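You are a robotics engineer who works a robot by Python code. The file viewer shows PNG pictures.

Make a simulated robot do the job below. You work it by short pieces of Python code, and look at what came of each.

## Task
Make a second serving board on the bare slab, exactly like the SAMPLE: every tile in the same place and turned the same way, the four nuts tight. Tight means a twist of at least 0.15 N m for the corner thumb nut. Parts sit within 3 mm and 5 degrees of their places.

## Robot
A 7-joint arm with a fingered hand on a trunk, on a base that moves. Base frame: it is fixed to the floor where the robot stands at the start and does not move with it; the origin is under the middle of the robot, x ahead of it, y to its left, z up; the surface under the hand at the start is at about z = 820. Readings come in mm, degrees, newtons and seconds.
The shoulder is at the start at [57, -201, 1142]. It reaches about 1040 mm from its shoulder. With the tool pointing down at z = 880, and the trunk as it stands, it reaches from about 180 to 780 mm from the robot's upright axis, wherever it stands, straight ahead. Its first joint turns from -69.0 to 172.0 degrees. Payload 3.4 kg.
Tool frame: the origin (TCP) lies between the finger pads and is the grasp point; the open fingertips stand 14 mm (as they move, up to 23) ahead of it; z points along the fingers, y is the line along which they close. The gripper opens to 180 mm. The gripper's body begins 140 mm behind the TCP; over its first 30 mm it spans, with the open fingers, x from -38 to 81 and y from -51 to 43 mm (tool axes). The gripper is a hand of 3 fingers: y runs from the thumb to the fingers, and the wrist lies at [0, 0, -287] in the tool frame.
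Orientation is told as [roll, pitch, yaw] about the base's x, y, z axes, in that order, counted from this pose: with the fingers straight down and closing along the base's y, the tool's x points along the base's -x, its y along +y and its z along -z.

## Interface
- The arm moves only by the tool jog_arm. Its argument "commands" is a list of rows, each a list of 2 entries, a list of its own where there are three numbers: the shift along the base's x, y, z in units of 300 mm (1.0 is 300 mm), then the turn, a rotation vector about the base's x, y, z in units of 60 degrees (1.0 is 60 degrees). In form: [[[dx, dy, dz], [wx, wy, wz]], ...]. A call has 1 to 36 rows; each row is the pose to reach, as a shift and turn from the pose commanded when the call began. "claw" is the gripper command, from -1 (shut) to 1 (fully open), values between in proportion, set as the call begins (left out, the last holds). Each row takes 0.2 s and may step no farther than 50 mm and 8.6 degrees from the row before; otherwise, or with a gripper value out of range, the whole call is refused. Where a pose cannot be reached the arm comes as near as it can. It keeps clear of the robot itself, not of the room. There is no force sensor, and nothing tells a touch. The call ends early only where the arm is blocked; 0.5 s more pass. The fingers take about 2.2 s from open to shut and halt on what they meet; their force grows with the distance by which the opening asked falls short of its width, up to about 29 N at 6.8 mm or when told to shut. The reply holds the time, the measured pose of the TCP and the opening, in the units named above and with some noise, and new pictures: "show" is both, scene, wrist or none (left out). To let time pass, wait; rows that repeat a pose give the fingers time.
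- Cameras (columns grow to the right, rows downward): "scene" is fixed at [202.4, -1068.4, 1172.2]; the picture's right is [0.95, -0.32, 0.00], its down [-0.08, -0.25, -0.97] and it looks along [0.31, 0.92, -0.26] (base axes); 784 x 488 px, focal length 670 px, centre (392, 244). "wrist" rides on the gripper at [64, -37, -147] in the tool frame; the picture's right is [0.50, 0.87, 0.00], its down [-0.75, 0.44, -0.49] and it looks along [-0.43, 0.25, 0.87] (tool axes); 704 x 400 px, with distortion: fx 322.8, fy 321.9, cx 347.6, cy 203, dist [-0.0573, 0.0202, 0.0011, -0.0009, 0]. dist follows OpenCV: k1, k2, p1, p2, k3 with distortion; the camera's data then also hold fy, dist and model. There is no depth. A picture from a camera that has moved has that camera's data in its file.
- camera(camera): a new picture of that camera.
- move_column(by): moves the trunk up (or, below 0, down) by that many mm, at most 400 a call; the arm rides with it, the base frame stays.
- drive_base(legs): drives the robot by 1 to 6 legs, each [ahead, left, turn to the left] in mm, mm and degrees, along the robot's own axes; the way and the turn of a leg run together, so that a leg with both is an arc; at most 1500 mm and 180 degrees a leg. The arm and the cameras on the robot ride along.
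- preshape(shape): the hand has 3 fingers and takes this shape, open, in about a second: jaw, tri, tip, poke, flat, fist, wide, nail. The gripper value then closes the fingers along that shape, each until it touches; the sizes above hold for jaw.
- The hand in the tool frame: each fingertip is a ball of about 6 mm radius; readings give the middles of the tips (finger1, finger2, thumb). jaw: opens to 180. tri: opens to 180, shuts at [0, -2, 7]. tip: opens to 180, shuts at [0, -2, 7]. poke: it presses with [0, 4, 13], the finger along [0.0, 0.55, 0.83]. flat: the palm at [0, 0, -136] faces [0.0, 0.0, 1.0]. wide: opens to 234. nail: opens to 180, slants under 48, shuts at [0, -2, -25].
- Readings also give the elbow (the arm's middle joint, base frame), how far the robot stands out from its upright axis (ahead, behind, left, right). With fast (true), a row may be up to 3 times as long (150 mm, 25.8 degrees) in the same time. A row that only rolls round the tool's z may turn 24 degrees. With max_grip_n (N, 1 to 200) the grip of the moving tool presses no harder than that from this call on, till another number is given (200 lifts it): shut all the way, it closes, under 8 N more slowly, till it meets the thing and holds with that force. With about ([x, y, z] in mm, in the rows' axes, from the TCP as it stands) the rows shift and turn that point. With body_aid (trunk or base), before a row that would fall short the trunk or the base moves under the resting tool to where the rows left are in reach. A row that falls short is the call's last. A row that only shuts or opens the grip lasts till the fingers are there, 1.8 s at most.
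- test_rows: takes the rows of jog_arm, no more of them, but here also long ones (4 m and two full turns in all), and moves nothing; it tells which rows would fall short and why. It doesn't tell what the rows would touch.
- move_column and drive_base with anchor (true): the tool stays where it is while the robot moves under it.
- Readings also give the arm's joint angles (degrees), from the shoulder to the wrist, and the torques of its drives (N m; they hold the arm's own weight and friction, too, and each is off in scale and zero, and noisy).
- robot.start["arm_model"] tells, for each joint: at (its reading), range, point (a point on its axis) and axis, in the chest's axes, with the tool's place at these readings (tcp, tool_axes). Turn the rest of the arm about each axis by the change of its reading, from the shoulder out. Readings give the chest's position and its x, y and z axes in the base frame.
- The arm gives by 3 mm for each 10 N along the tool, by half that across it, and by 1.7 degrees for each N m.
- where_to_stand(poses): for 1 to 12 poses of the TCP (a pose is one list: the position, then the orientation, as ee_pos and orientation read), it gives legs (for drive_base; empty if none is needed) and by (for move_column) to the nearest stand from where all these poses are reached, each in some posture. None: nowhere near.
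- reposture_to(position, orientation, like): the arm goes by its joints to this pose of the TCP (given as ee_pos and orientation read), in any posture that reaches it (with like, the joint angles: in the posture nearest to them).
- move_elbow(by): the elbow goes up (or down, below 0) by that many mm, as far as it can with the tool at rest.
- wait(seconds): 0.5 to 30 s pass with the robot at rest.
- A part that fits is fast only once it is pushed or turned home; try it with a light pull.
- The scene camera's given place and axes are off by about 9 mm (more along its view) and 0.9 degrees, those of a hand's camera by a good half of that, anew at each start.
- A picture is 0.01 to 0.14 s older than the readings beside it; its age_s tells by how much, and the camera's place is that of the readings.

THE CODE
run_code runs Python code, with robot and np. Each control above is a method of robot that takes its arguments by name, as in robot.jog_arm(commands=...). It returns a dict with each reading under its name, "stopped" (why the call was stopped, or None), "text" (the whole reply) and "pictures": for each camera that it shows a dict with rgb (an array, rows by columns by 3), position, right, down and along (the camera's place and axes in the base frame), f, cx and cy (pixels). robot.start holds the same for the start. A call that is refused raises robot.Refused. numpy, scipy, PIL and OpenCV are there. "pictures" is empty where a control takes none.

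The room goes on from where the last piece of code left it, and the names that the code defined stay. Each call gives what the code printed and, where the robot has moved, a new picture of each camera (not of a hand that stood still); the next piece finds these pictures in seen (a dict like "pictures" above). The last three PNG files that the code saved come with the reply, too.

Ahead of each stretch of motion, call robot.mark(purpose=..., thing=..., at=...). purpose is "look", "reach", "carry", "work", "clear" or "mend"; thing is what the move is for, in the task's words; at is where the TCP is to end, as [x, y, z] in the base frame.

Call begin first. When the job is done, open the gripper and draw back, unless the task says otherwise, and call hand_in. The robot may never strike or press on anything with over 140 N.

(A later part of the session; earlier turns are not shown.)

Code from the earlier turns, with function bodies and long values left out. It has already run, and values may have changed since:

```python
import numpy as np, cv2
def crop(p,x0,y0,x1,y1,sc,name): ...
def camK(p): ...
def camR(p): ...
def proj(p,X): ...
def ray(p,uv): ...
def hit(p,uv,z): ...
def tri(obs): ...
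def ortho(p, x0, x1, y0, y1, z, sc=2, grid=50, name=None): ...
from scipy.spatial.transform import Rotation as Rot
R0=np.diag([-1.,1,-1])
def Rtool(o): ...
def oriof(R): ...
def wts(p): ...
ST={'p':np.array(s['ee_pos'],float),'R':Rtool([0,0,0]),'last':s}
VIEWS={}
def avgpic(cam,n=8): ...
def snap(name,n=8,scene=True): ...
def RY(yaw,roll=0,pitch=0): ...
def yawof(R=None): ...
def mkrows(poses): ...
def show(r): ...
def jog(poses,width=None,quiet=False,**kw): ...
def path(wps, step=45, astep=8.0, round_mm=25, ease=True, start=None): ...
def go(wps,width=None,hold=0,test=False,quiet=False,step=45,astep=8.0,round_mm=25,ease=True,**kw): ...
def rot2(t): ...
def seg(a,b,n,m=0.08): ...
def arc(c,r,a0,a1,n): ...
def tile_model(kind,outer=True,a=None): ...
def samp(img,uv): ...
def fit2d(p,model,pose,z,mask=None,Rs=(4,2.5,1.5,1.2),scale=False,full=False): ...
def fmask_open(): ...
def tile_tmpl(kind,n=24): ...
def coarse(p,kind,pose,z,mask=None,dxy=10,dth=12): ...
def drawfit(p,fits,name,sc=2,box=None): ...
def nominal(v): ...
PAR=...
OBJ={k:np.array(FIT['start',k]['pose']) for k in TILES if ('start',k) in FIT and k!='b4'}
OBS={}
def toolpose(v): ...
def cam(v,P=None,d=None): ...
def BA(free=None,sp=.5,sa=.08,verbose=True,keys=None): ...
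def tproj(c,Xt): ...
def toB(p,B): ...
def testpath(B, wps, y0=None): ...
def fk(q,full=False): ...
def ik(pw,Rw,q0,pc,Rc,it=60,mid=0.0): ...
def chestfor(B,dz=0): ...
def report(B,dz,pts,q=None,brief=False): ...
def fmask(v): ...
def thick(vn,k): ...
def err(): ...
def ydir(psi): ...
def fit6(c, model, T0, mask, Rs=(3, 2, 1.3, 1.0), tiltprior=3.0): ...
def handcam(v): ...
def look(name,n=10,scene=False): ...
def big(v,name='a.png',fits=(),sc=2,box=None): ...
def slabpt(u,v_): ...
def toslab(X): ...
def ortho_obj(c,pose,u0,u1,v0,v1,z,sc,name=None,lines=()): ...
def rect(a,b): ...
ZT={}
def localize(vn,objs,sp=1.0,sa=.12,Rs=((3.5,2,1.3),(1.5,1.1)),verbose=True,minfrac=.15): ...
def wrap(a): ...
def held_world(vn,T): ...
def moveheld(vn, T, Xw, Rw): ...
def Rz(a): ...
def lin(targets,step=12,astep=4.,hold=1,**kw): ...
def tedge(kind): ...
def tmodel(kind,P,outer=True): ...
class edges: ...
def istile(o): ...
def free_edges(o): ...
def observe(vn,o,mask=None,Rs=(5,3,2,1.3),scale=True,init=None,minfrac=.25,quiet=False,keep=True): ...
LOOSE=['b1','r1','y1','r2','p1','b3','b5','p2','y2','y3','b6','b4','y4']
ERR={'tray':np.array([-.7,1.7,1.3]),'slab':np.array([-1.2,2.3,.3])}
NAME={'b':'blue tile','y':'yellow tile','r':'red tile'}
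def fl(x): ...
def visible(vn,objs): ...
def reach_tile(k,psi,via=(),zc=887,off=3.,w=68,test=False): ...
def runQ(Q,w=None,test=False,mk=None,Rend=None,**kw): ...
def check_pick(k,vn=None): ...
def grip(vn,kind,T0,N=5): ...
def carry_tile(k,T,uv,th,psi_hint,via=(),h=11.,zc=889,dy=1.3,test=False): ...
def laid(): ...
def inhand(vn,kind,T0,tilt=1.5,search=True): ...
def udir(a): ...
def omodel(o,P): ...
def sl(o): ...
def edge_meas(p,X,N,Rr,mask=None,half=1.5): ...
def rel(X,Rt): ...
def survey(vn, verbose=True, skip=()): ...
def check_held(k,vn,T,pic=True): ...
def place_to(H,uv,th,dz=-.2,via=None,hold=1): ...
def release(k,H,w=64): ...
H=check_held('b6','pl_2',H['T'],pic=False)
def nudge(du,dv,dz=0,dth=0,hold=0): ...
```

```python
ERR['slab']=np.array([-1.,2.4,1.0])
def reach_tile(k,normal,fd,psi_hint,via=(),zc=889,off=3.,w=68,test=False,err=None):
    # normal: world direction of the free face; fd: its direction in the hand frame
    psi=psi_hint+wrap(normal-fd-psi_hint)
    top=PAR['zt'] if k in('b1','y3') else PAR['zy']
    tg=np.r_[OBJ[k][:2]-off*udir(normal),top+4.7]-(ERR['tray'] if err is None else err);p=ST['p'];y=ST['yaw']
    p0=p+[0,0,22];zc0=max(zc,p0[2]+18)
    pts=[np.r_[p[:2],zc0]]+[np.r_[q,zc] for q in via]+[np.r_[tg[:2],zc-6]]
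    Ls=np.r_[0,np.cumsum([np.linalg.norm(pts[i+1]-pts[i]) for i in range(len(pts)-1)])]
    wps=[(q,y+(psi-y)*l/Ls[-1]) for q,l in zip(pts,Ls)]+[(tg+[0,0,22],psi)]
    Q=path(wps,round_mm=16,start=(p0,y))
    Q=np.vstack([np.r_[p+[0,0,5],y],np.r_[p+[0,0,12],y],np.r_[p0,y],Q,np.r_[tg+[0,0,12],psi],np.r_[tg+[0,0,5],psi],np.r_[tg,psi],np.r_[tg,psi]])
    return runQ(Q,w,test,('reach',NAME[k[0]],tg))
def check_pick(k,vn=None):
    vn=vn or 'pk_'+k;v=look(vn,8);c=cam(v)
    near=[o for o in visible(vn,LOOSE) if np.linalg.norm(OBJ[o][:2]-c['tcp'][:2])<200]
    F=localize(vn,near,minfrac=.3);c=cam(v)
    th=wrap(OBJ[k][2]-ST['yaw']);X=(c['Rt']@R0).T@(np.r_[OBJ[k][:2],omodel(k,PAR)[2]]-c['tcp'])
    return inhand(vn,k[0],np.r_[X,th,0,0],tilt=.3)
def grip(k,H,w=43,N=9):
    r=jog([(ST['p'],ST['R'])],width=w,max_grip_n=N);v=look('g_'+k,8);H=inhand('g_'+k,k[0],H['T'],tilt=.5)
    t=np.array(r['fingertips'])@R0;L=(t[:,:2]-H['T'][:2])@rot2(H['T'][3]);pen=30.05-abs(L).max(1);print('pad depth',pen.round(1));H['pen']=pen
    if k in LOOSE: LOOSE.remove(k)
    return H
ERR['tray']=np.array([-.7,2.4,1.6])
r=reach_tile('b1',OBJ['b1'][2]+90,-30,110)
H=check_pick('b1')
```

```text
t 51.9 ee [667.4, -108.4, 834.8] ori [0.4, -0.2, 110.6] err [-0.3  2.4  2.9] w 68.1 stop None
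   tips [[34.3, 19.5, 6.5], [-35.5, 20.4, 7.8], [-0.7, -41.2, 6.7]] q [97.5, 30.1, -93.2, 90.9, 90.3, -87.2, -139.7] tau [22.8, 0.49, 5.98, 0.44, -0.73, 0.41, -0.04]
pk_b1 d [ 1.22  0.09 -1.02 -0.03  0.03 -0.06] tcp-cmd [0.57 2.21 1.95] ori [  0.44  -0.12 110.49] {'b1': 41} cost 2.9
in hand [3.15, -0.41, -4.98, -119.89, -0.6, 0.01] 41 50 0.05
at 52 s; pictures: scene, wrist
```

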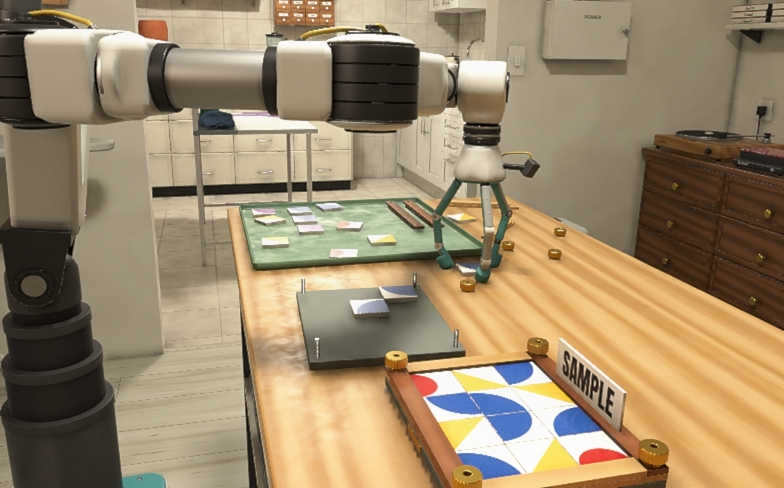

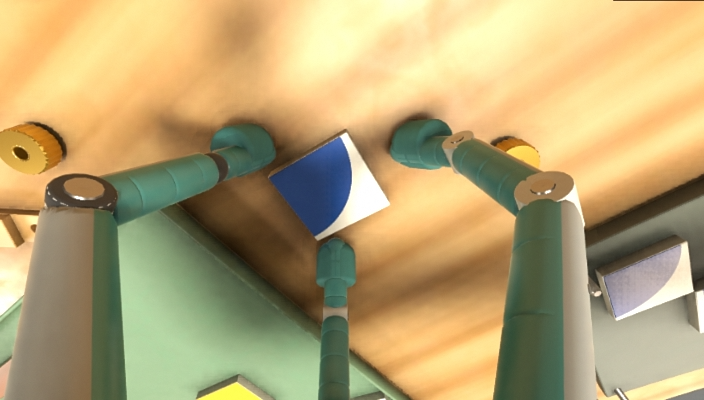

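```python
H=grip('b1',H)
if np.sort(H['pen'])[1]>.8:
    r=carry_tile('b1',H['T'],(-.4,-27.5),0,113,dy=0,h=11,zc=885)
    H=check_held('b1','hp_3',H['T'])
```

```text
t 53.1 ee [668.6, -107.3, 833.5] ori [-0.1, 0.1, 110.6] err [0.9 3.5 1.6] w 51.5 stop None
   tips [[23.0, 12.5, 6.6], [-27.8, 16.5, 6.4], [-0.3, -31.5, 6.4]] q [98.1, 30.3, -94.3, 91.3, 90.6, -86.3, -139.4] tau [23.16, 1.67, 5.19, 0.99, -0.4, 0.06, -0.04]
in hand [2.67, -0.05, -3.73, -119.03, -0.32, 0.05] 33 50 0.06
pad depth [1.5 3.4 1.4]
t 56.5 ee [435.6, -314.4, 857.7] ori [0.2, 0.1, 112.5] err [-2.1  1.9  2.1] w 50.4 stop None
   tips [[21.7, 13.2, 6.0], [-29.1, 15.9, 7.5], [0.3, -30.7, 7.3]] q [99.2, 77.0, -91.8, 137.6, 90.5, -90.3, -141.9] tau [11.96, 0.06, 5.69, 0.79, -0.68, 0.21, 0.01]
hp_3 d [ 1.03 -0.19 -0.67 -0.02 -0.03 -0.03] tcp-cmd [-1.21  1.71  1.27] ori [2.1000e-01 1.0000e-01 1.1248e+02] {'slab': 78, 'b2': 34, 'b6': 20} cost 10.4
    b2 [-0.2, 22.7, -0.4] n34 | b6 [49.1, 71.6, 0.0] n20
in hand [4.01, -0.48, -5.78, -120.17, 0.92, 0.56] 31 50 0.05
held at [ -0.82 -26.85   8.11  -1.13] tilt [0.79 1.04]
at 57 s; pictures: scene, wrist, a.png
```

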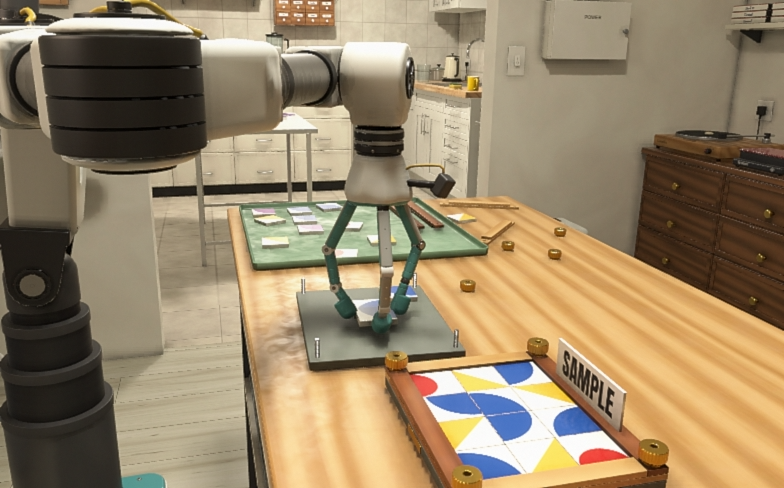

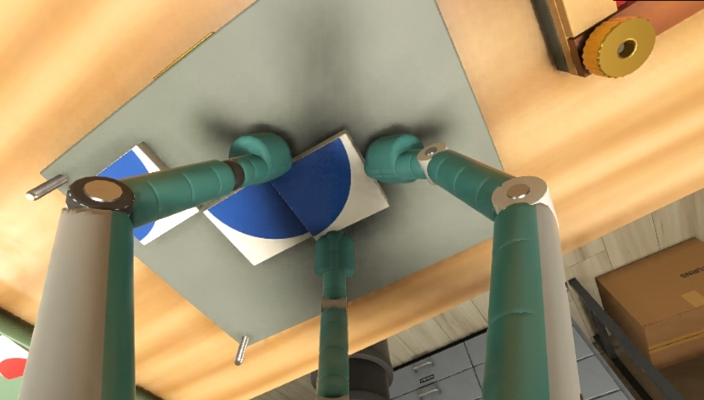

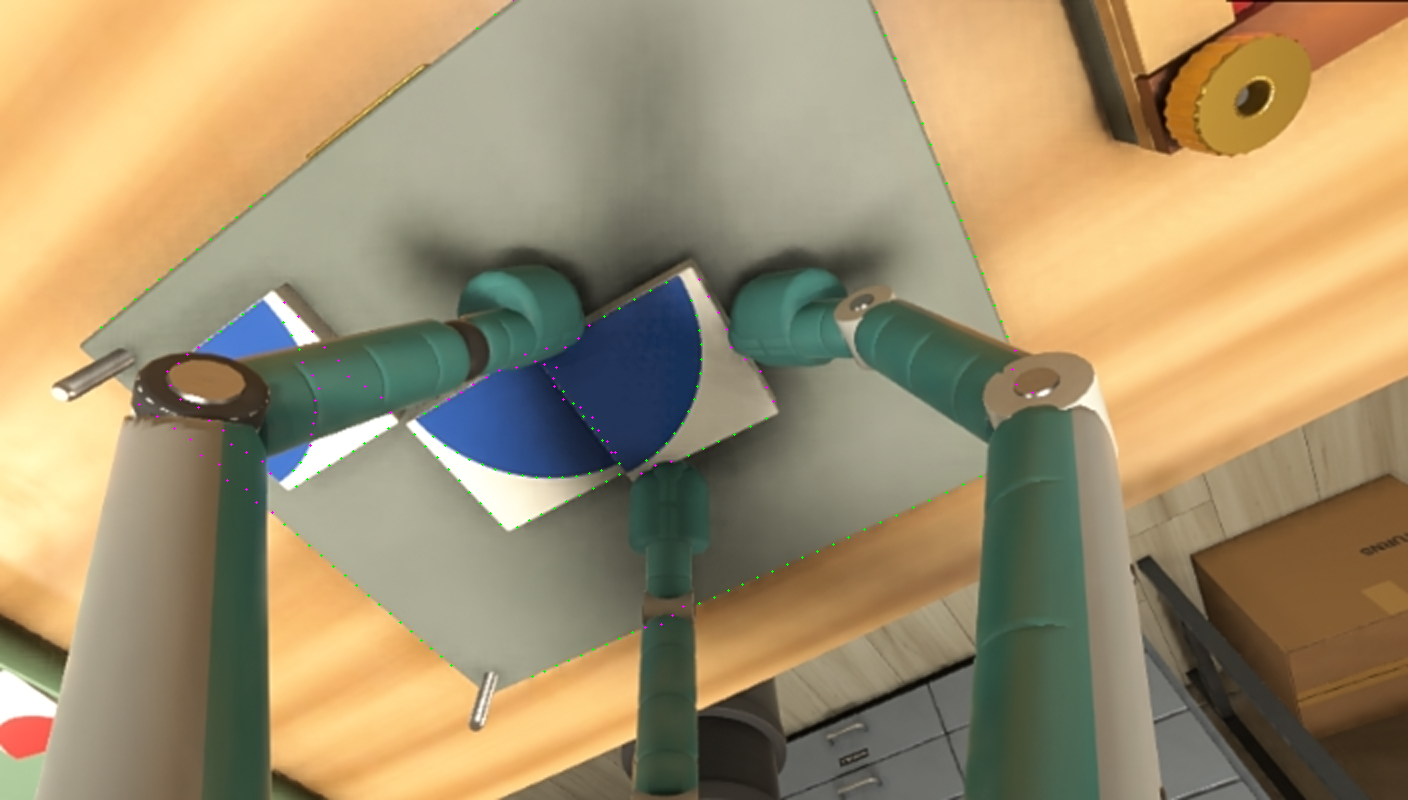

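```python
def tidy(k,H,uv,th,tol=.65,atol=.6,gain=.7):
    e=np.r_[np.array(uv)-H['rel'][:2],wrap(th-H['rel'][3])]
    if np.abs(e[:2]).max()>tol or abs(e[2])>atol:
        X,Rt=held_world(H['vn'],H['T']);arm=X[:2]-cam(VIEWS[H['vn']])['tcp'][:2]
        d=gain*e[:2]+rot2(-OBJ['slab'][2])@(arm-rot2(e[2])@arm);nudge(d[0],d[1],0,e[2]);print('nudged',e.round(2))
r=place_to(H,(-.3,-26.0),0,via=(-.3,-26.9,3))
H=check_held('b1','pl_3',H['T'])
```

```text
t 57.6 ee [438.0, -314.5, 848.7] ori [0.3, 0.0, 113.5] err [-0.3  1.1  1.4] w 50.3 stop None
   tips [[21.8, 12.1, 6.8], [-29.1, 15.9, 7.5], [0.3, -30.7, 7.3]] q [98.2, 76.8, -92.3, 137.2, 89.3, -89.4, -143.0] tau [12.39, -0.53, 5.97, 0.88, -0.59, 0.03, 0.09]
pl_3 d [ 0.59  0.53 -0.3  -0.04 -0.08 -0.02] tcp-cmd [-0.11  1.46  1.15] ori [  0.26  -0.   113.49] {'slab': 75, 'b2': 47, 'b6': 20} cost 12.1
    b2 [-0.2, 22.7, -0.4] n47 | b6 [49.1, 71.6, 0.0] n20
in hand [3.32, -0.82, -5.17, -119.67, -0.05, 0.46] 33 50 0.03
held at [  1.4  -26.65   0.24   0.4 ] tilt [0.01 0.5 ]
at 58 s; pictures: scene, wrist, a.png
```

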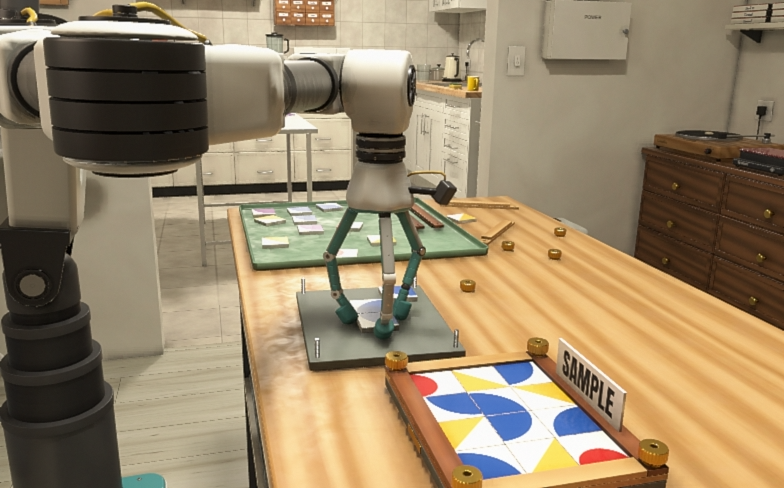

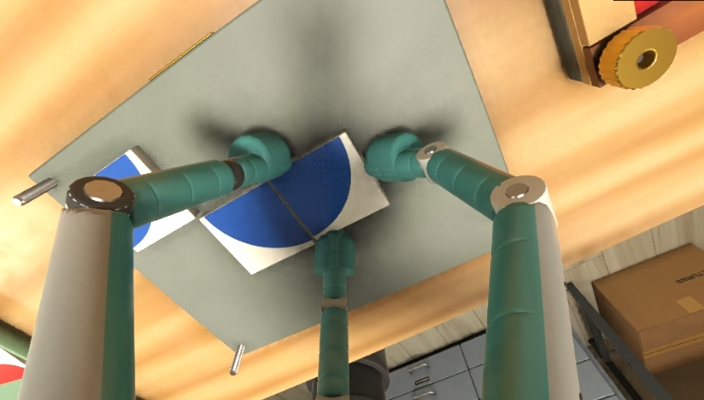

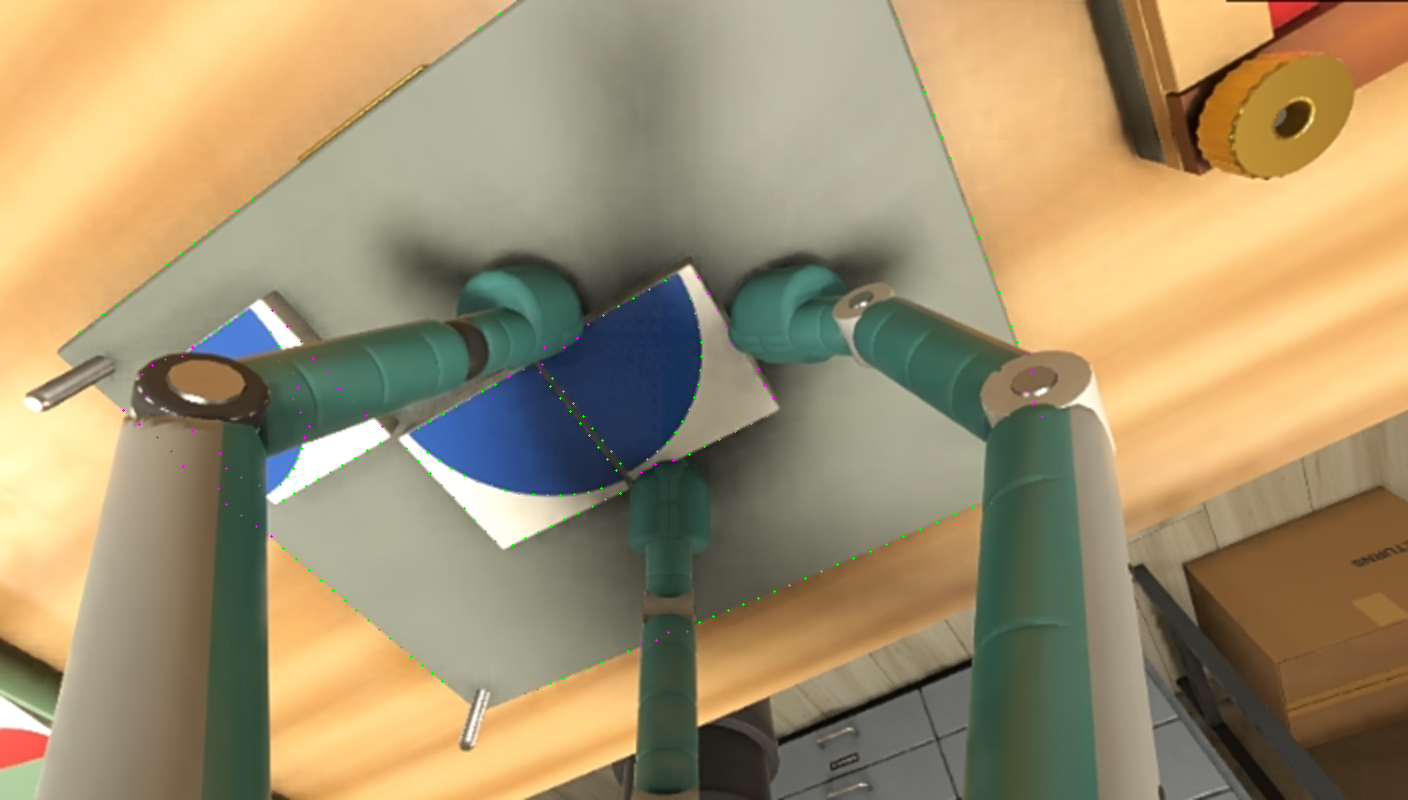

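```python
tidy('b1',H,(-.3,-25.7),0,gain=.8)
H=check_held('b1','pl_3b',H['T'],pic=False)
if np.abs(H['rel'][:2]-[-.3,-25.7]).max()<.8: S=release('b1',H)
```

```text
t 58.3 ee [437.6, -312.9, 848.3] ori [0.3, 0.0, 113.5] err [0.6 1.8 1. ] w 50.6 stop None
   tips [[21.8, 12.1, 6.8], [-29.1, 15.9, 7.5], [0.3, -30.7, 7.3]] q [98.2, 76.7, -92.3, 137.4, 89.4, -89.5, -142.8] tau [12.23, 0.92, 5.76, 1.35, -0.81, 0.27, 0.04]
nudged [-1.7   0.95 -0.4 ]
pl_3b d [ 0.4  -0.31  0.42 -0.   -0.12 -0.02] tcp-cmd [0.73 1.27 1.74] ori [ 2.1000e-01 -3.0000e-02  1.1348e+02] {'slab': 75, 'b2': 47, 'b6': 19} cost 17.0
    b2 [-0.2, 22.8, -0.6] n47 | b6 [49.1, 71.5, 0.0] n19
in hand [3.67, -0.61, -5.85, -119.68, 1.12, 0.48] 33 50 0.04
held at [  0.51 -25.79   0.16   0.36] tilt [1.04 0.95]
at 58 s; pictures: scene, wrist
```

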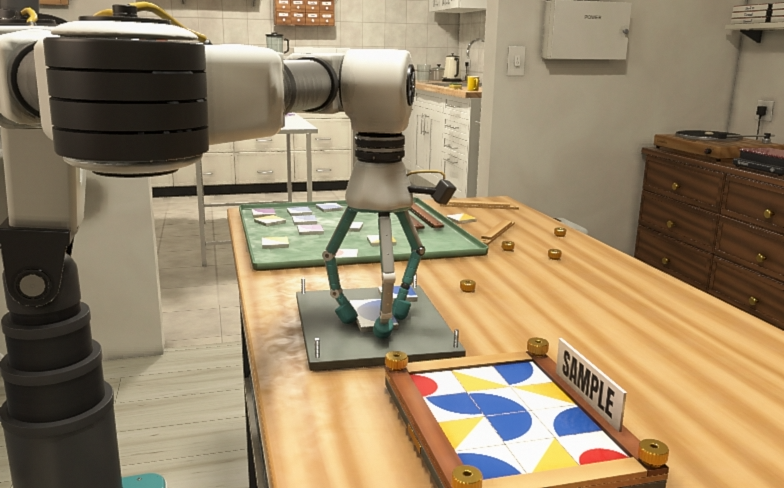

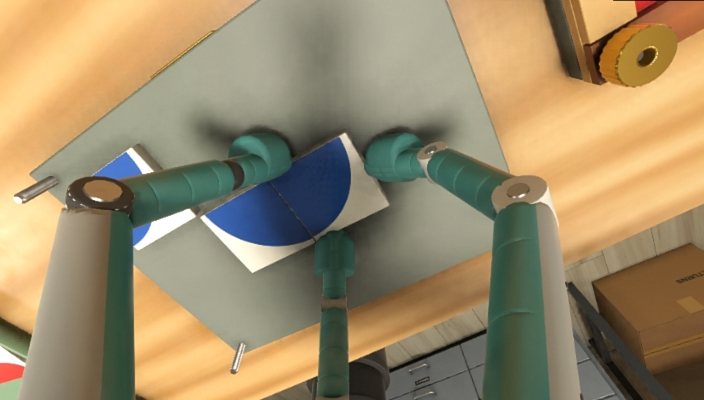

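```python
S=release('b1',H)
r=reach_tile('y2',OBJ['y2'][2]+90,-30,115,via=[(450,-80)])
H=check_pick('y2')
```

```text
t 59.6 ee [437.3, -312.6, 848.3] ori [0.3, 0.0, 113.5] err [0.3 2.1 1. ] w 64.7 stop None
   tips [[31.8, 18.6, 6.2], [-33.1, 19.2, 7.1], [-0.3, -37.8, 7.0]] q [98.2, 76.7, -92.3, 137.5, 89.4, -89.5, -142.8] tau [12.47, 0.45, 5.85, 1.05, -0.67, 0.21, 0.03]
rl_b1 d [ 0.2  -0.2   0.05  0.02 -0.07 -0.04] tcp-cmd [0.24 1.66 1.36] ori [ 2.4000e-01 -7.0000e-02  1.1346e+02] {'slab': 77, 'b2': 41, 'b6': 22} cost 11.5
    b2 [-0.2, 22.9, -0.1] n41 | b6 [49.1, 71.3, 0.0] n22 | b1 [0.1, -25.3, 0.1] n30
t 63.7 ee [373.4, 120.2, 838.8] ori [-0.1, -0.4, 115.3] err [0.9 2.2 2.2] w 68.4 stop None
   tips [[35.4, 20.3, 7.8], [-35.4, 19.7, 7.3], [0.4, -39.7, 7.5]] q [100.8, 10.4, -94.9, 127.5, 90.1, -84.4, -88.4] tau [18.23, 0.81, 6.25, 0.31, -0.73, 0.27, 0.15]
pk_y2 d [-0.14 -3.1   2.8  -0.24 -0.51  0.58] tcp-cmd [ 0.44 -0.9   5.17] ori [-4.1000e-01  6.0000e-02  1.1593e+02] {'p1': 23, 'y2': 39} cost 87.9
in hand [5.03, -2.3, -6.31, -121.78, -0.16, 0.03] 39 48 0.05
at 64 s; pictures: scene, wrist, b.png
```

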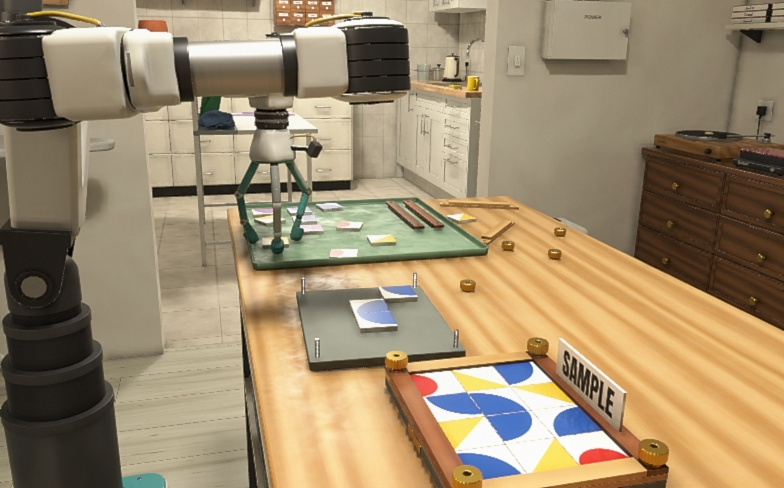

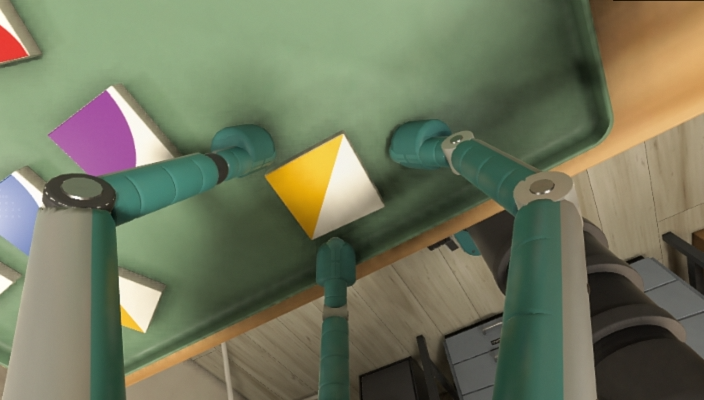

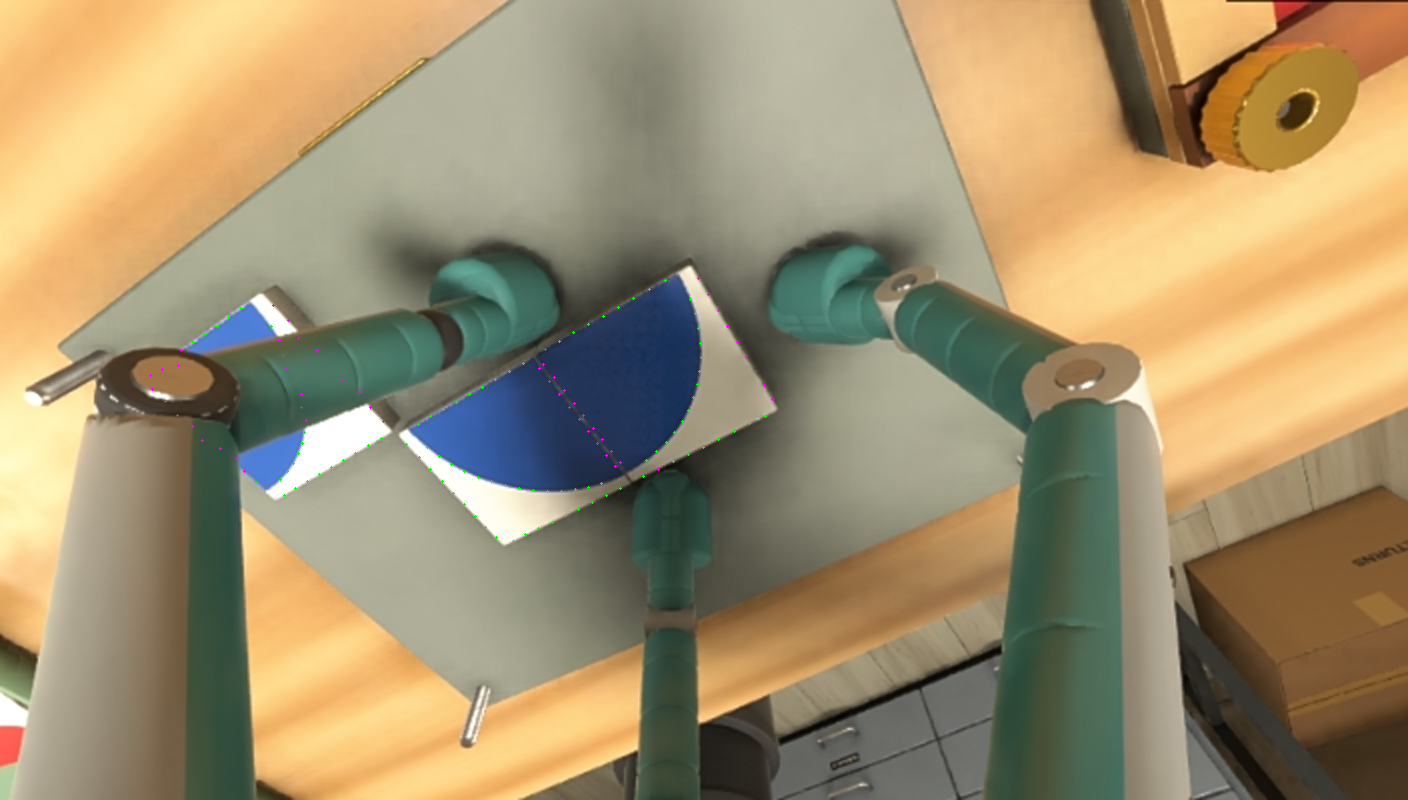

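```python
H=grip('y2',H,w=38,N=8)
if np.sort(H['pen'])[1]>.8:
    r=carry_tile('y2',H['T'],(-.7,-75.5),0,113,via=[(455,-80)],dy=0,h=12,zc=889)
    H=check_held('y2','hp_4',H['T'])
```

```text
t 64.9 ee [373.2, 120.3, 838.5] ori [-0.1, -0.4, 115.3] err [0.7 2.3 1.9] w 49.6 stop None
   tips [[20.9, 11.5, 6.0], [-27.1, 18.3, 7.2], [0.2, -31.0, 7.0]] q [100.8, 10.4, -94.9, 127.5, 90.1, -84.4, -88.4] tau [19.59, 1.36, 6.27, 0.61, -0.64, 0.18, 0.0]
in hand [3.79, -1.07, -4.98, -119.97, -0.92, -0.03] 32 48 0.03
pad depth [2.4 1.6 2.1]
t 69.0 ee [429.6, -364.6, 859.3] ori [0.2, -0.1, 113.3] err [-1.9  0.8  1.4] w 49.3 stop None
   tips [[18.0, 9.6, 5.0], [-27.9, 17.6, 7.6], [0.2, -31.0, 7.0]] q [98.9, 83.3, -90.7, 135.7, 90.9, -91.0, -150.9] tau [10.64, 1.15, 5.26, 0.66, -0.76, 0.33, 0.11]
hp_4 d [ 0.54  0.2  -0.01 -0.02 -0.05  0.07] tcp-cmd [-1.52  0.78  1.39] ori [ 1.7000e-01 -1.1000e-01  1.1338e+02] {'slab': 62, 'b2': 41, 'b1': 23} cost 8.7
    b2 [-0.3, 22.8, -0.1] n41 | b1 [0.2, -25.4, 0.2] n23
in hand [4.66, -1.39, -6.76, -121.35, -3.8, -5.28] 32 48 0.04
held at [ -1.2  -76.26   9.51  -1.6 ] tilt [-1.19 -6.37]
at 69 s; pictures: scene, wrist, a.png
```

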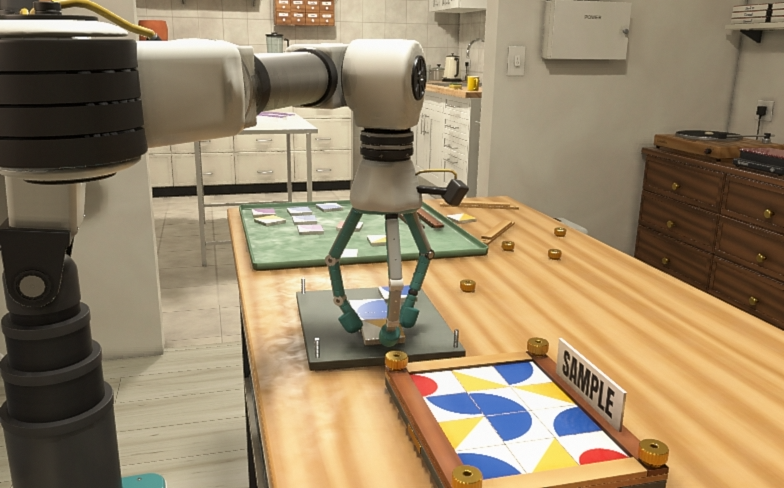

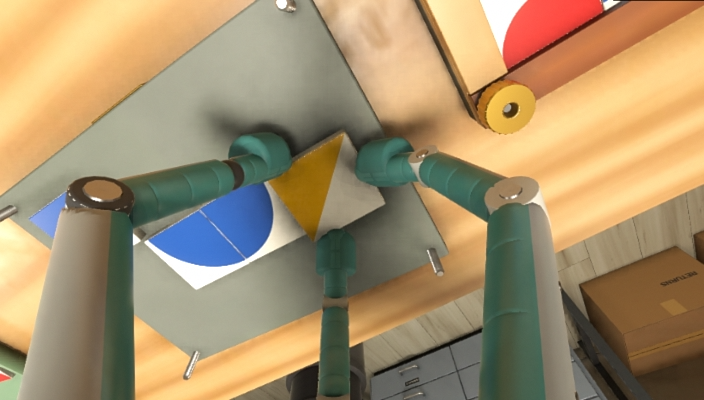

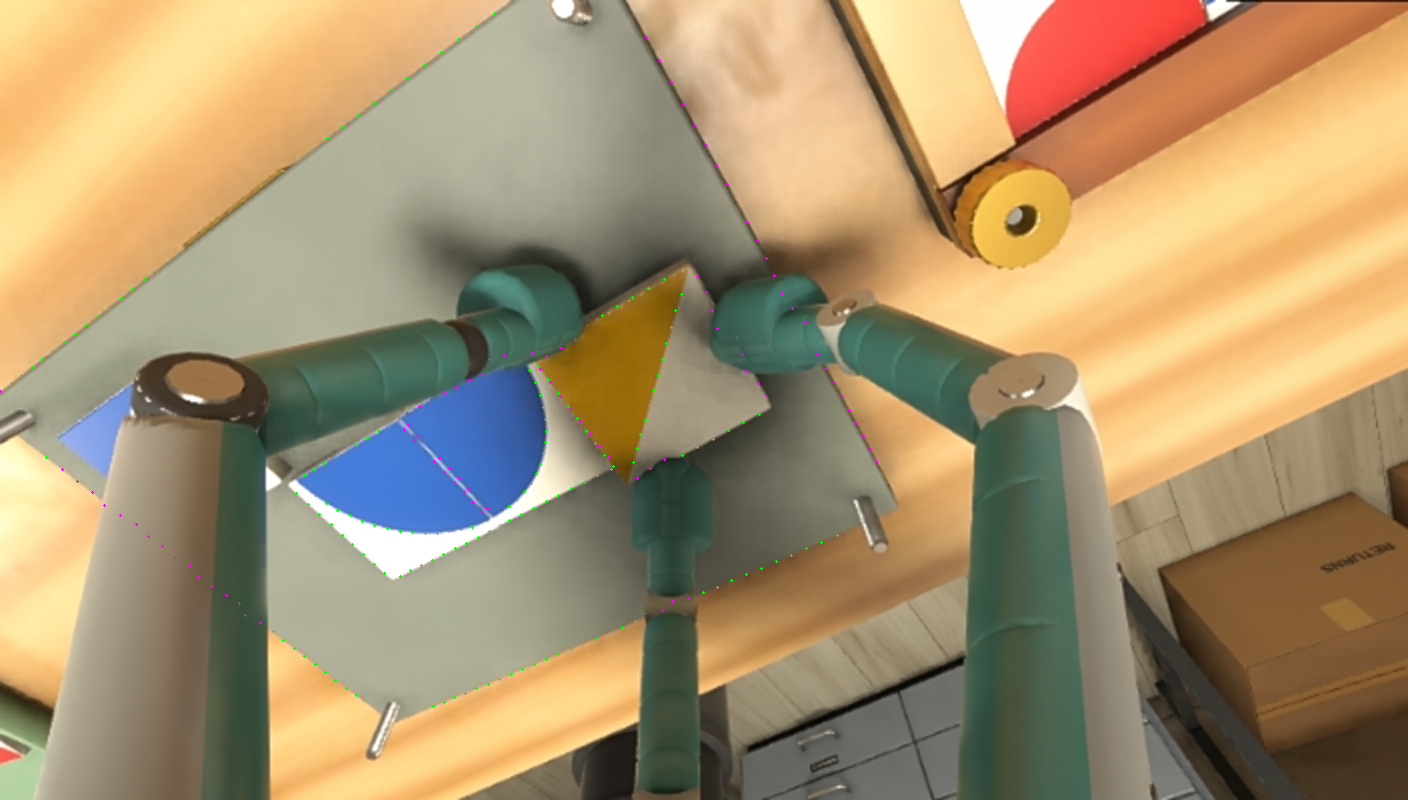

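```python
def place_to(H,uv,th,dz=-.2,via=None,hold=1,full=False,tilt=None):
    tg=[];Rw=Rz(OBJ['slab'][2]+th)
    if tilt is not None: Rw=Rot.from_rotvec(np.radians(np.r_[rot2(OBJ['slab'][2])@np.array(tilt,float),0])).as_matrix()@Rw
    X,Rt=held_world(H['vn'],H['T'])
    if not full:
        dpsi=wrap(OBJ['slab'][2]+th-np.degrees(np.arctan2(Rt[1,0],Rt[0,0])));Rw=Rz(dpsi)@Rt
    for q in ([via] if via is not None else [])+[(uv[0],uv[1],dz)]:
        tg.append(moveheld(H['vn'],H['T'],np.r_[slabpt(q[0],q[1]),PAR['zl']+q[2]],Rw))
    return lin(tg,step=6,astep=4,hold=hold)
r=place_to(H,(-.6,-74.2),0,dz=.3,via=(-.6,-75.6,7),full=True)
H=check_held('y2','pl_4',H['T'])
```

```text
t 70.5 ee [432.3, -360.8, 850.1] ori [3.4, 5.4, 115.0] err [-0.3  1.8  1. ] w 48.9 stop None
   tips [[18.3, 10.4, 4.7], [-27.9, 17.6, 7.6], [0.2, -31.0, 7.0]] q [97.5, 78.9, -91.9, 137.0, 86.1, -94.9, -146.8] tau [11.12, 0.71, 4.88, 0.23, -0.52, 0.27, 0.1]
pl_4 d [-0.15  0.04  0.24  0.03 -0.01 -0.01] tcp-cmd [-0.73  1.63  1.08] ori [  3.38   5.37 114.97] {'slab': 72, 'b2': 40, 'b6': 8, 'b1': 30} cost 19.8
    b2 [-0.2, 22.9, 0.0] n40 | b1 [0.1, -25.3, 0.1] n30
in hand [4.14, -1.32, -6.51, -121.19, -3.82, -5.4] 31 48 0.03
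held at [ 3.500e-01 -7.369e+01  3.000e-01  3.000e-02] tilt [-0.4 -0.2]
at 70 s; pictures: scene, wrist, a.png
```

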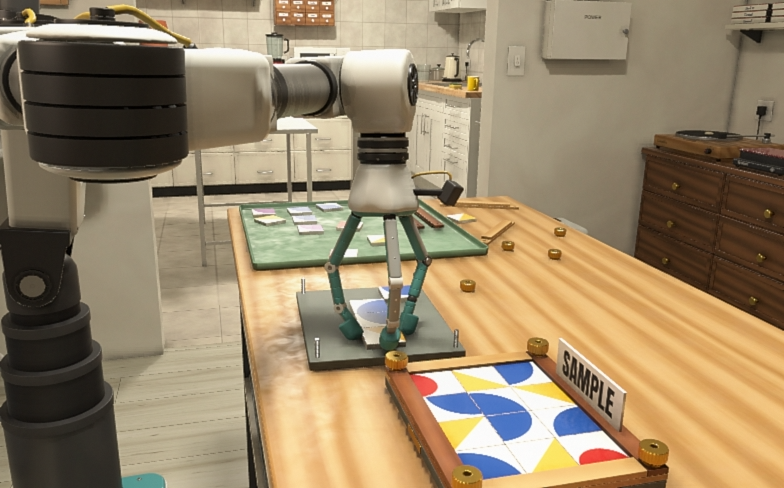

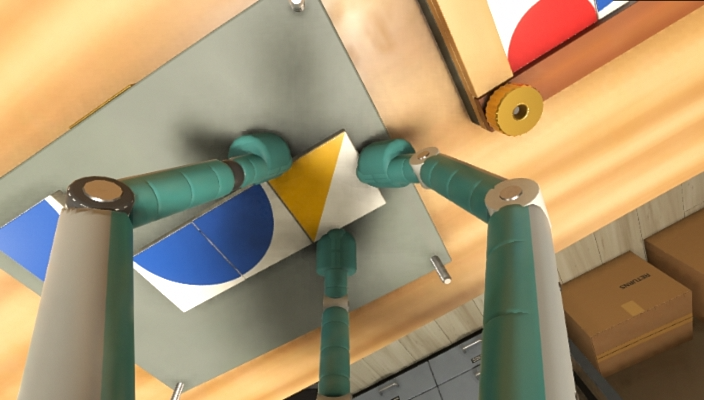

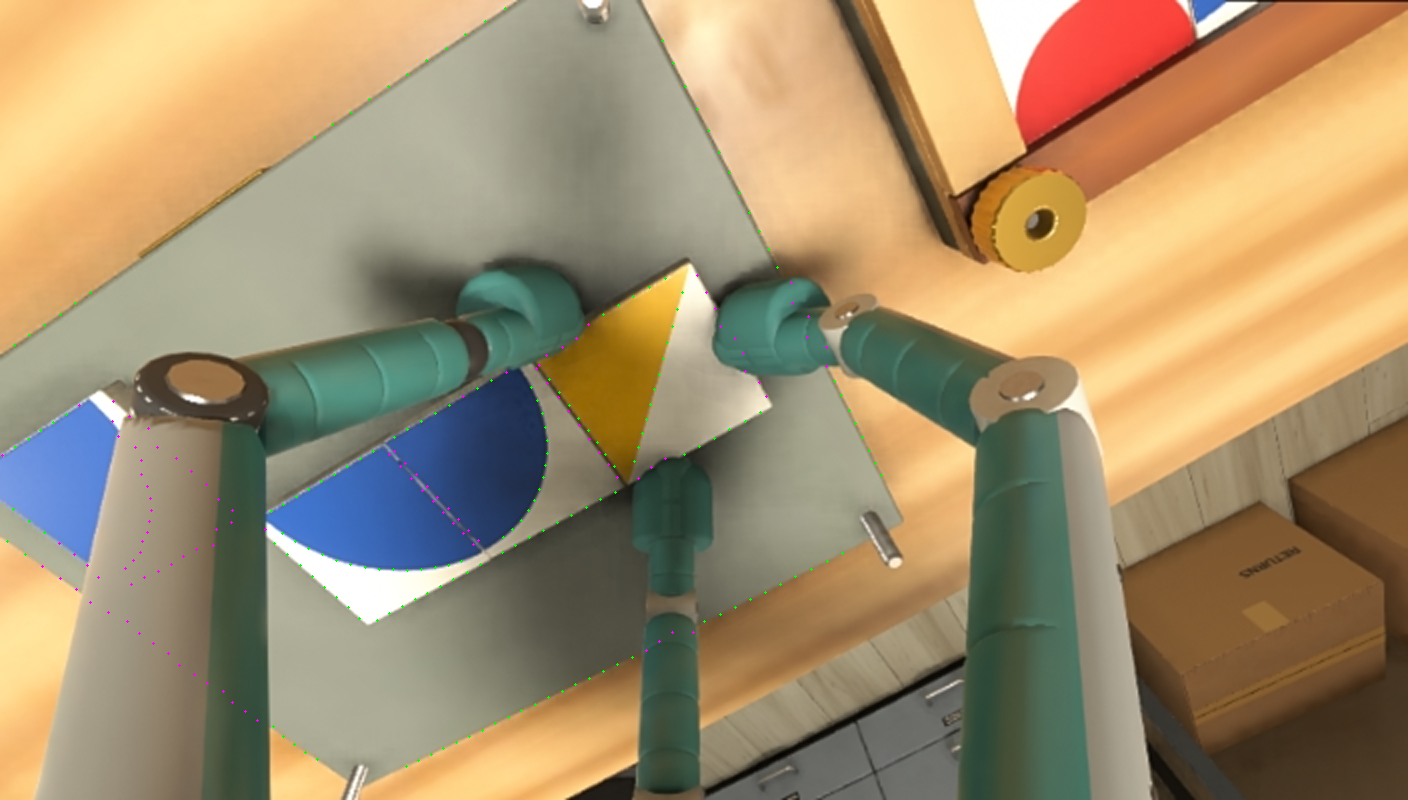

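```python
S=release('y2',H)
def runQ(Q,w=None,test=False,mk=None,tilt0=None,tilt1=None,**kw):
    # tilt0: rotation vector of the present lean, faded out after the first rows; tilt1: lean faded in before the last rows
    n=len(Q);lean0=Rot.from_matrix(ST['R']@RY(ST['yaw']).T).as_rotvec();poses=[]
    for i,q in enumerate(Q):
        a=np.clip(1-(i-1)/5,0,1);rv=lean0*a
        if tilt1 is not None: rv=rv+np.asarray(tilt1)*np.clip((i-(n-9))/6,0,1)
        poses.append((q[:3],Rot.from_rotvec(rv).as_matrix()@RY(q[3])))
    idx=np.unique(np.linspace(0,n-1,min(36,n)).round().astype(int))
    t=robot.test_rows(commands=mkrows([poses[i] for i in idx]))['text'].split('\n')[0]
    if test or not t.startswith('every'): print(n,t);return None
    if mk: robot.mark(purpose=mk[0],thing=mk[1],at=fl(mk[2]))
    m=int(np.ceil(n/36));sz=int(np.ceil(n/m))
    for i in range(0,n,sz):
        r=jog(poses[i:i+sz],w if i==0 else None,quiet=i+sz<n,**kw)
        if r['stopped']: ST['yaw']+=wrap(r['orientation'][2]-ST['yaw']);return r
        ST['yaw']=Q[i:i+sz][-1][3]
    return r
ERR['tray']=np.array([-.3,2.3,1.6])
r=reach_tile('y4',OBJ['y4'][2]-90,-30,-35,via=[(455,-80)],w=66)
if r: H=check_pick('y4')
```

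```text
t 72.2 ee [431.6, -360.7, 850.4] ori [3.3, 5.2, 115.1] err [-1.   1.9  1.3] w 54.2 stop None
   tips [[21.0, 12.7, 5.0], [-25.9, 16.0, 6.1], [-0.9, -33.6, 6.5]] q [97.4, 79.0, -91.9, 137.0, 86.1, -94.8, -146.9] tau [11.54, 0.69, 5.43, 1.74, -0.71, 0.01, -0.03]
rl_y2 d [ 0.54  0.04 -0.69 -0.05 -0.   -0.07] tcp-cmd [-0.68  1.8   0.3 ] ori [  3.41   5.3  114.97] {'slab': 73, 'b2': 41, 'b6': 8, 'b1': 31} cost 17.7
    b2 [-0.2, 22.9, 0.0] n41 | b1 [0.1, -25.3, 0.2] n31 | y2 [1.7, -75.4, 2.1] n31
t 79.3 ee [386.3, 296.3, 838.7] ori [0.2, 0.2, -35.8] err [0.4 3.7 2.1] w 66.0 stop None
   tips [[34.6, 19.8, 6.8], [-33.7, 19.7, 7.5], [-0.3, -40.4, 8.2]] q [104.1, -15.3, -96.9, 96.9, 95.5, -80.4, 57.1] tau [18.31, 3.95, 5.84, 0.21, -0.37, 0.23, 0.06]
pk_y4 d [-1.22 -0.35  0.32  0.01 -0.05  0.02] tcp-cmd [-1.14  3.16  2.31] ori [  0.25   0.14 -35.78] {'r2': 49, 'p1': 41, 'b3': 29, 'b5': 40, 'p2': 21, 'b4': 32, 'y4': 39} cost 215.1
in hand [3.59, -2.1, -5.04, 60.11, 0.06, -0.09] 39 48 0.04
at 79 s; pictures: scene, wrist, b.png
```

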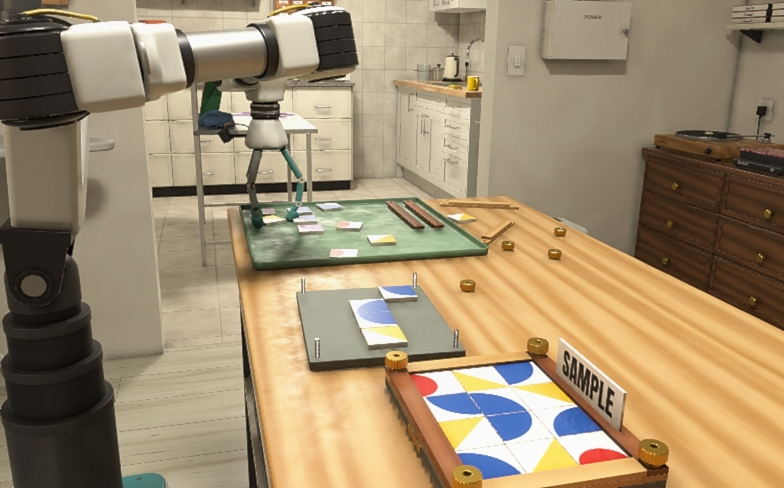

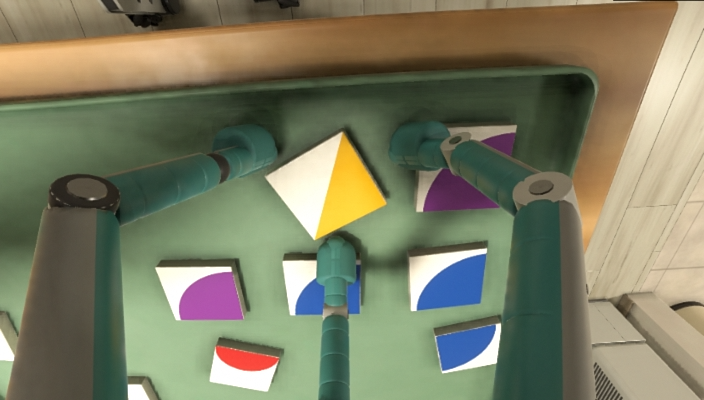

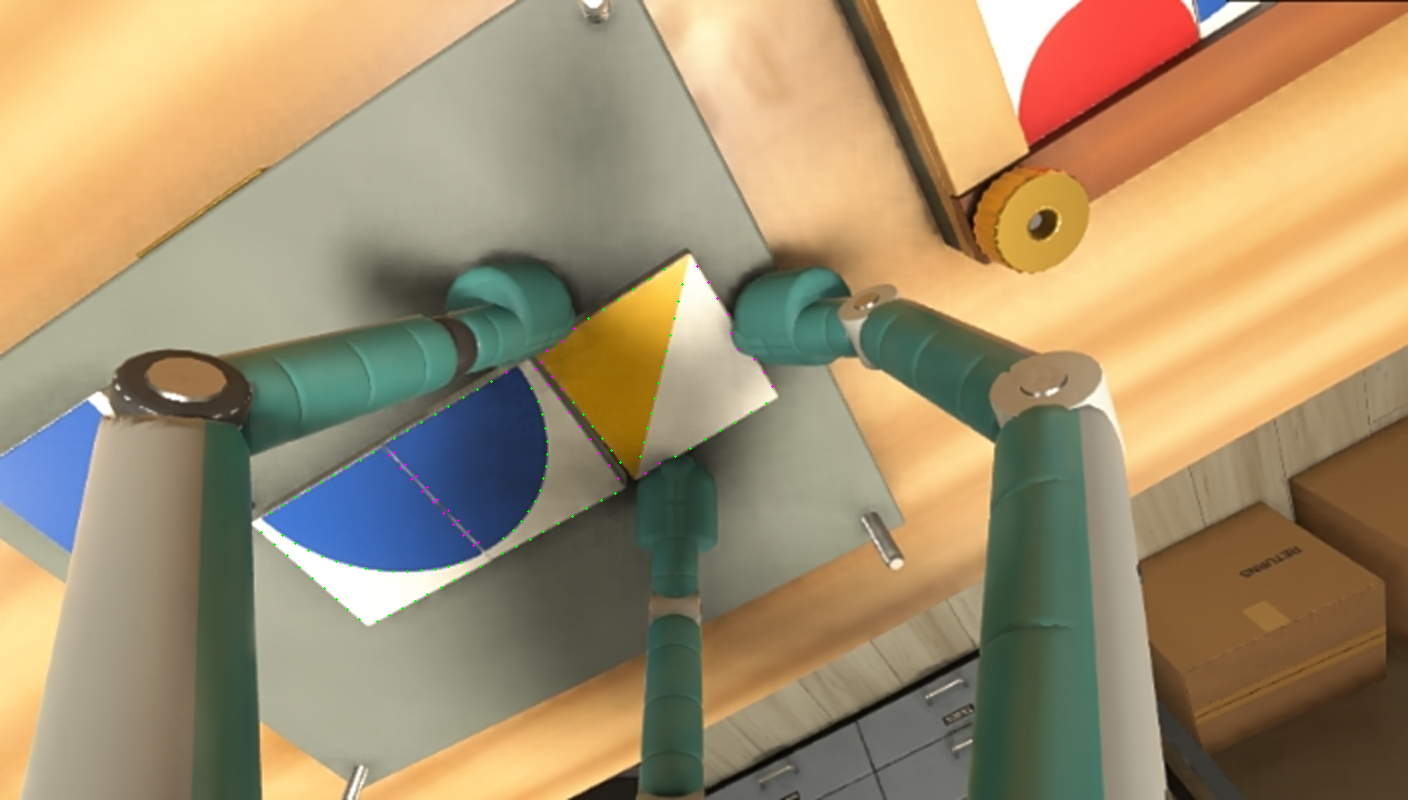

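```python
def tiltvec(high,alpha):
    # lean that raises the side of the tile lying toward the slab direction 'high' (degrees in the slab frame)
    d=udir(OBJ['slab'][2]+high);return np.radians(alpha)*np.array([d[1],-d[0],0.])
def carry_tile(k,T,uv,th,psi_hint,via=(),h=11.,zc=889,test=False,high=None,alpha=9.):
    psi=OBJ['slab'][2]+th-T[3];psi=psi_hint+wrap(psi-psi_hint)
    rv=np.zeros(3) if high is None else tiltvec(high,alpha)
    tg=np.r_[slabpt(*uv),PAR['zl']+h]-Rot.from_rotvec(rv).as_matrix()@Rz(psi)@np.r_[T[:2],-5.4]-ERR['slab'];p=ST['p'];y=ST['yaw']
    pts=[np.r_[p[:2],zc-5]]+[np.r_[q,zc] for q in via]+[np.r_[tg[:2],zc]]
    Ls=np.r_[0,np.cumsum([np.linalg.norm(pts[i+1]-pts[i]) for i in range(len(pts)-1)])]
    wps=[(q,y+(psi-y)*l/Ls[-1]) for q,l in zip(pts,Ls)]+[(tg+[0,0,5],psi)]
    Q=path(wps,round_mm=18,step=42,start=(p+[0,0,12],y));Q=np.vstack([np.r_[p+[0,0,4],y],np.r_[p+[0,0,12],y],Q,np.r_[tg,psi],np.r_[tg,psi]])
    return runQ(Q,None,test,('carry',NAME[k[0]],tg-[0,0,h]),tilt1=rv)
print(Rot.from_rotvec(tiltvec(-90,9)).as_matrix()@np.r_[udir(OBJ['slab'][2]-90),0])
H=grip('y4',H,w=44,N=9)
if np.sort(H['pen'])[1]>.8:
    r=carry_tile('y4',H['T'],(-1.3,73.8),90,23,via=[(455,0)],h=13,high=-90)
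    if r: H=check_held('y4','hp_5',H['T'])
```

```text
[-0.11298996 -0.98120412  0.15643447]
t 80.2 ee [385.2, 294.8, 838.2] ori [0.2, 0.2, -35.8] err [-0.7  2.2  1.6] w 51.5 stop None
   tips [[22.8, 13.1, 5.5], [-27.0, 16.3, 6.0], [-0.1, -31.6, 5.9]] q [104.1, -15.3, -96.9, 96.9, 95.5, -80.4, 57.2] tau [18.36, 3.84, 7.13, 0.49, -0.54, 0.28, 0.08]
in hand [2.33, -0.99, -4.32, 61.76, 0.01, -0.11] 35 48 0.04
pad depth [1.2 3.1 2. ]
t 84.9 ee [444.0, -208.5, 861.8] ori [-7.9, 4.2, 21.3] err [-1.   3.7  1.4] w 49.8 stop None
   tips [[20.8, 12.1, 6.4], [-27.7, 14.9, 7.7], [-0.1, -31.8, 6.7]] q [107.6, 55.0, -99.6, 138.2, 92.8, -93.9, -29.0] tau [16.97, -0.29, 5.89, -0.18, -0.55, -0.11, -0.06]
hp_5 d [-0.9  -0.28 -0.35  0.15  0.1   0.02] tcp-cmd [-2.12  3.3   0.92] ori [-7.64  4.2  21.39] {'slab': 53, 'b2': 18, 'b6': 32, 'b1': 15} cost 21.0
    b2 [-0.2, 23.0, 0.2] n18 | b6 [49.1, 71.5, -0.1] n32 | b1 [0.0, -25.1, 0.0] n15
in hand [3.39, -2.15, -4.79, 59.53, 0.1, -0.19] 31 48 0.06
held at [-1.04 74.16 13.6  87.75] tilt [0.96 8.44]
at 85 s; pictures: scene, wrist, a.png
```

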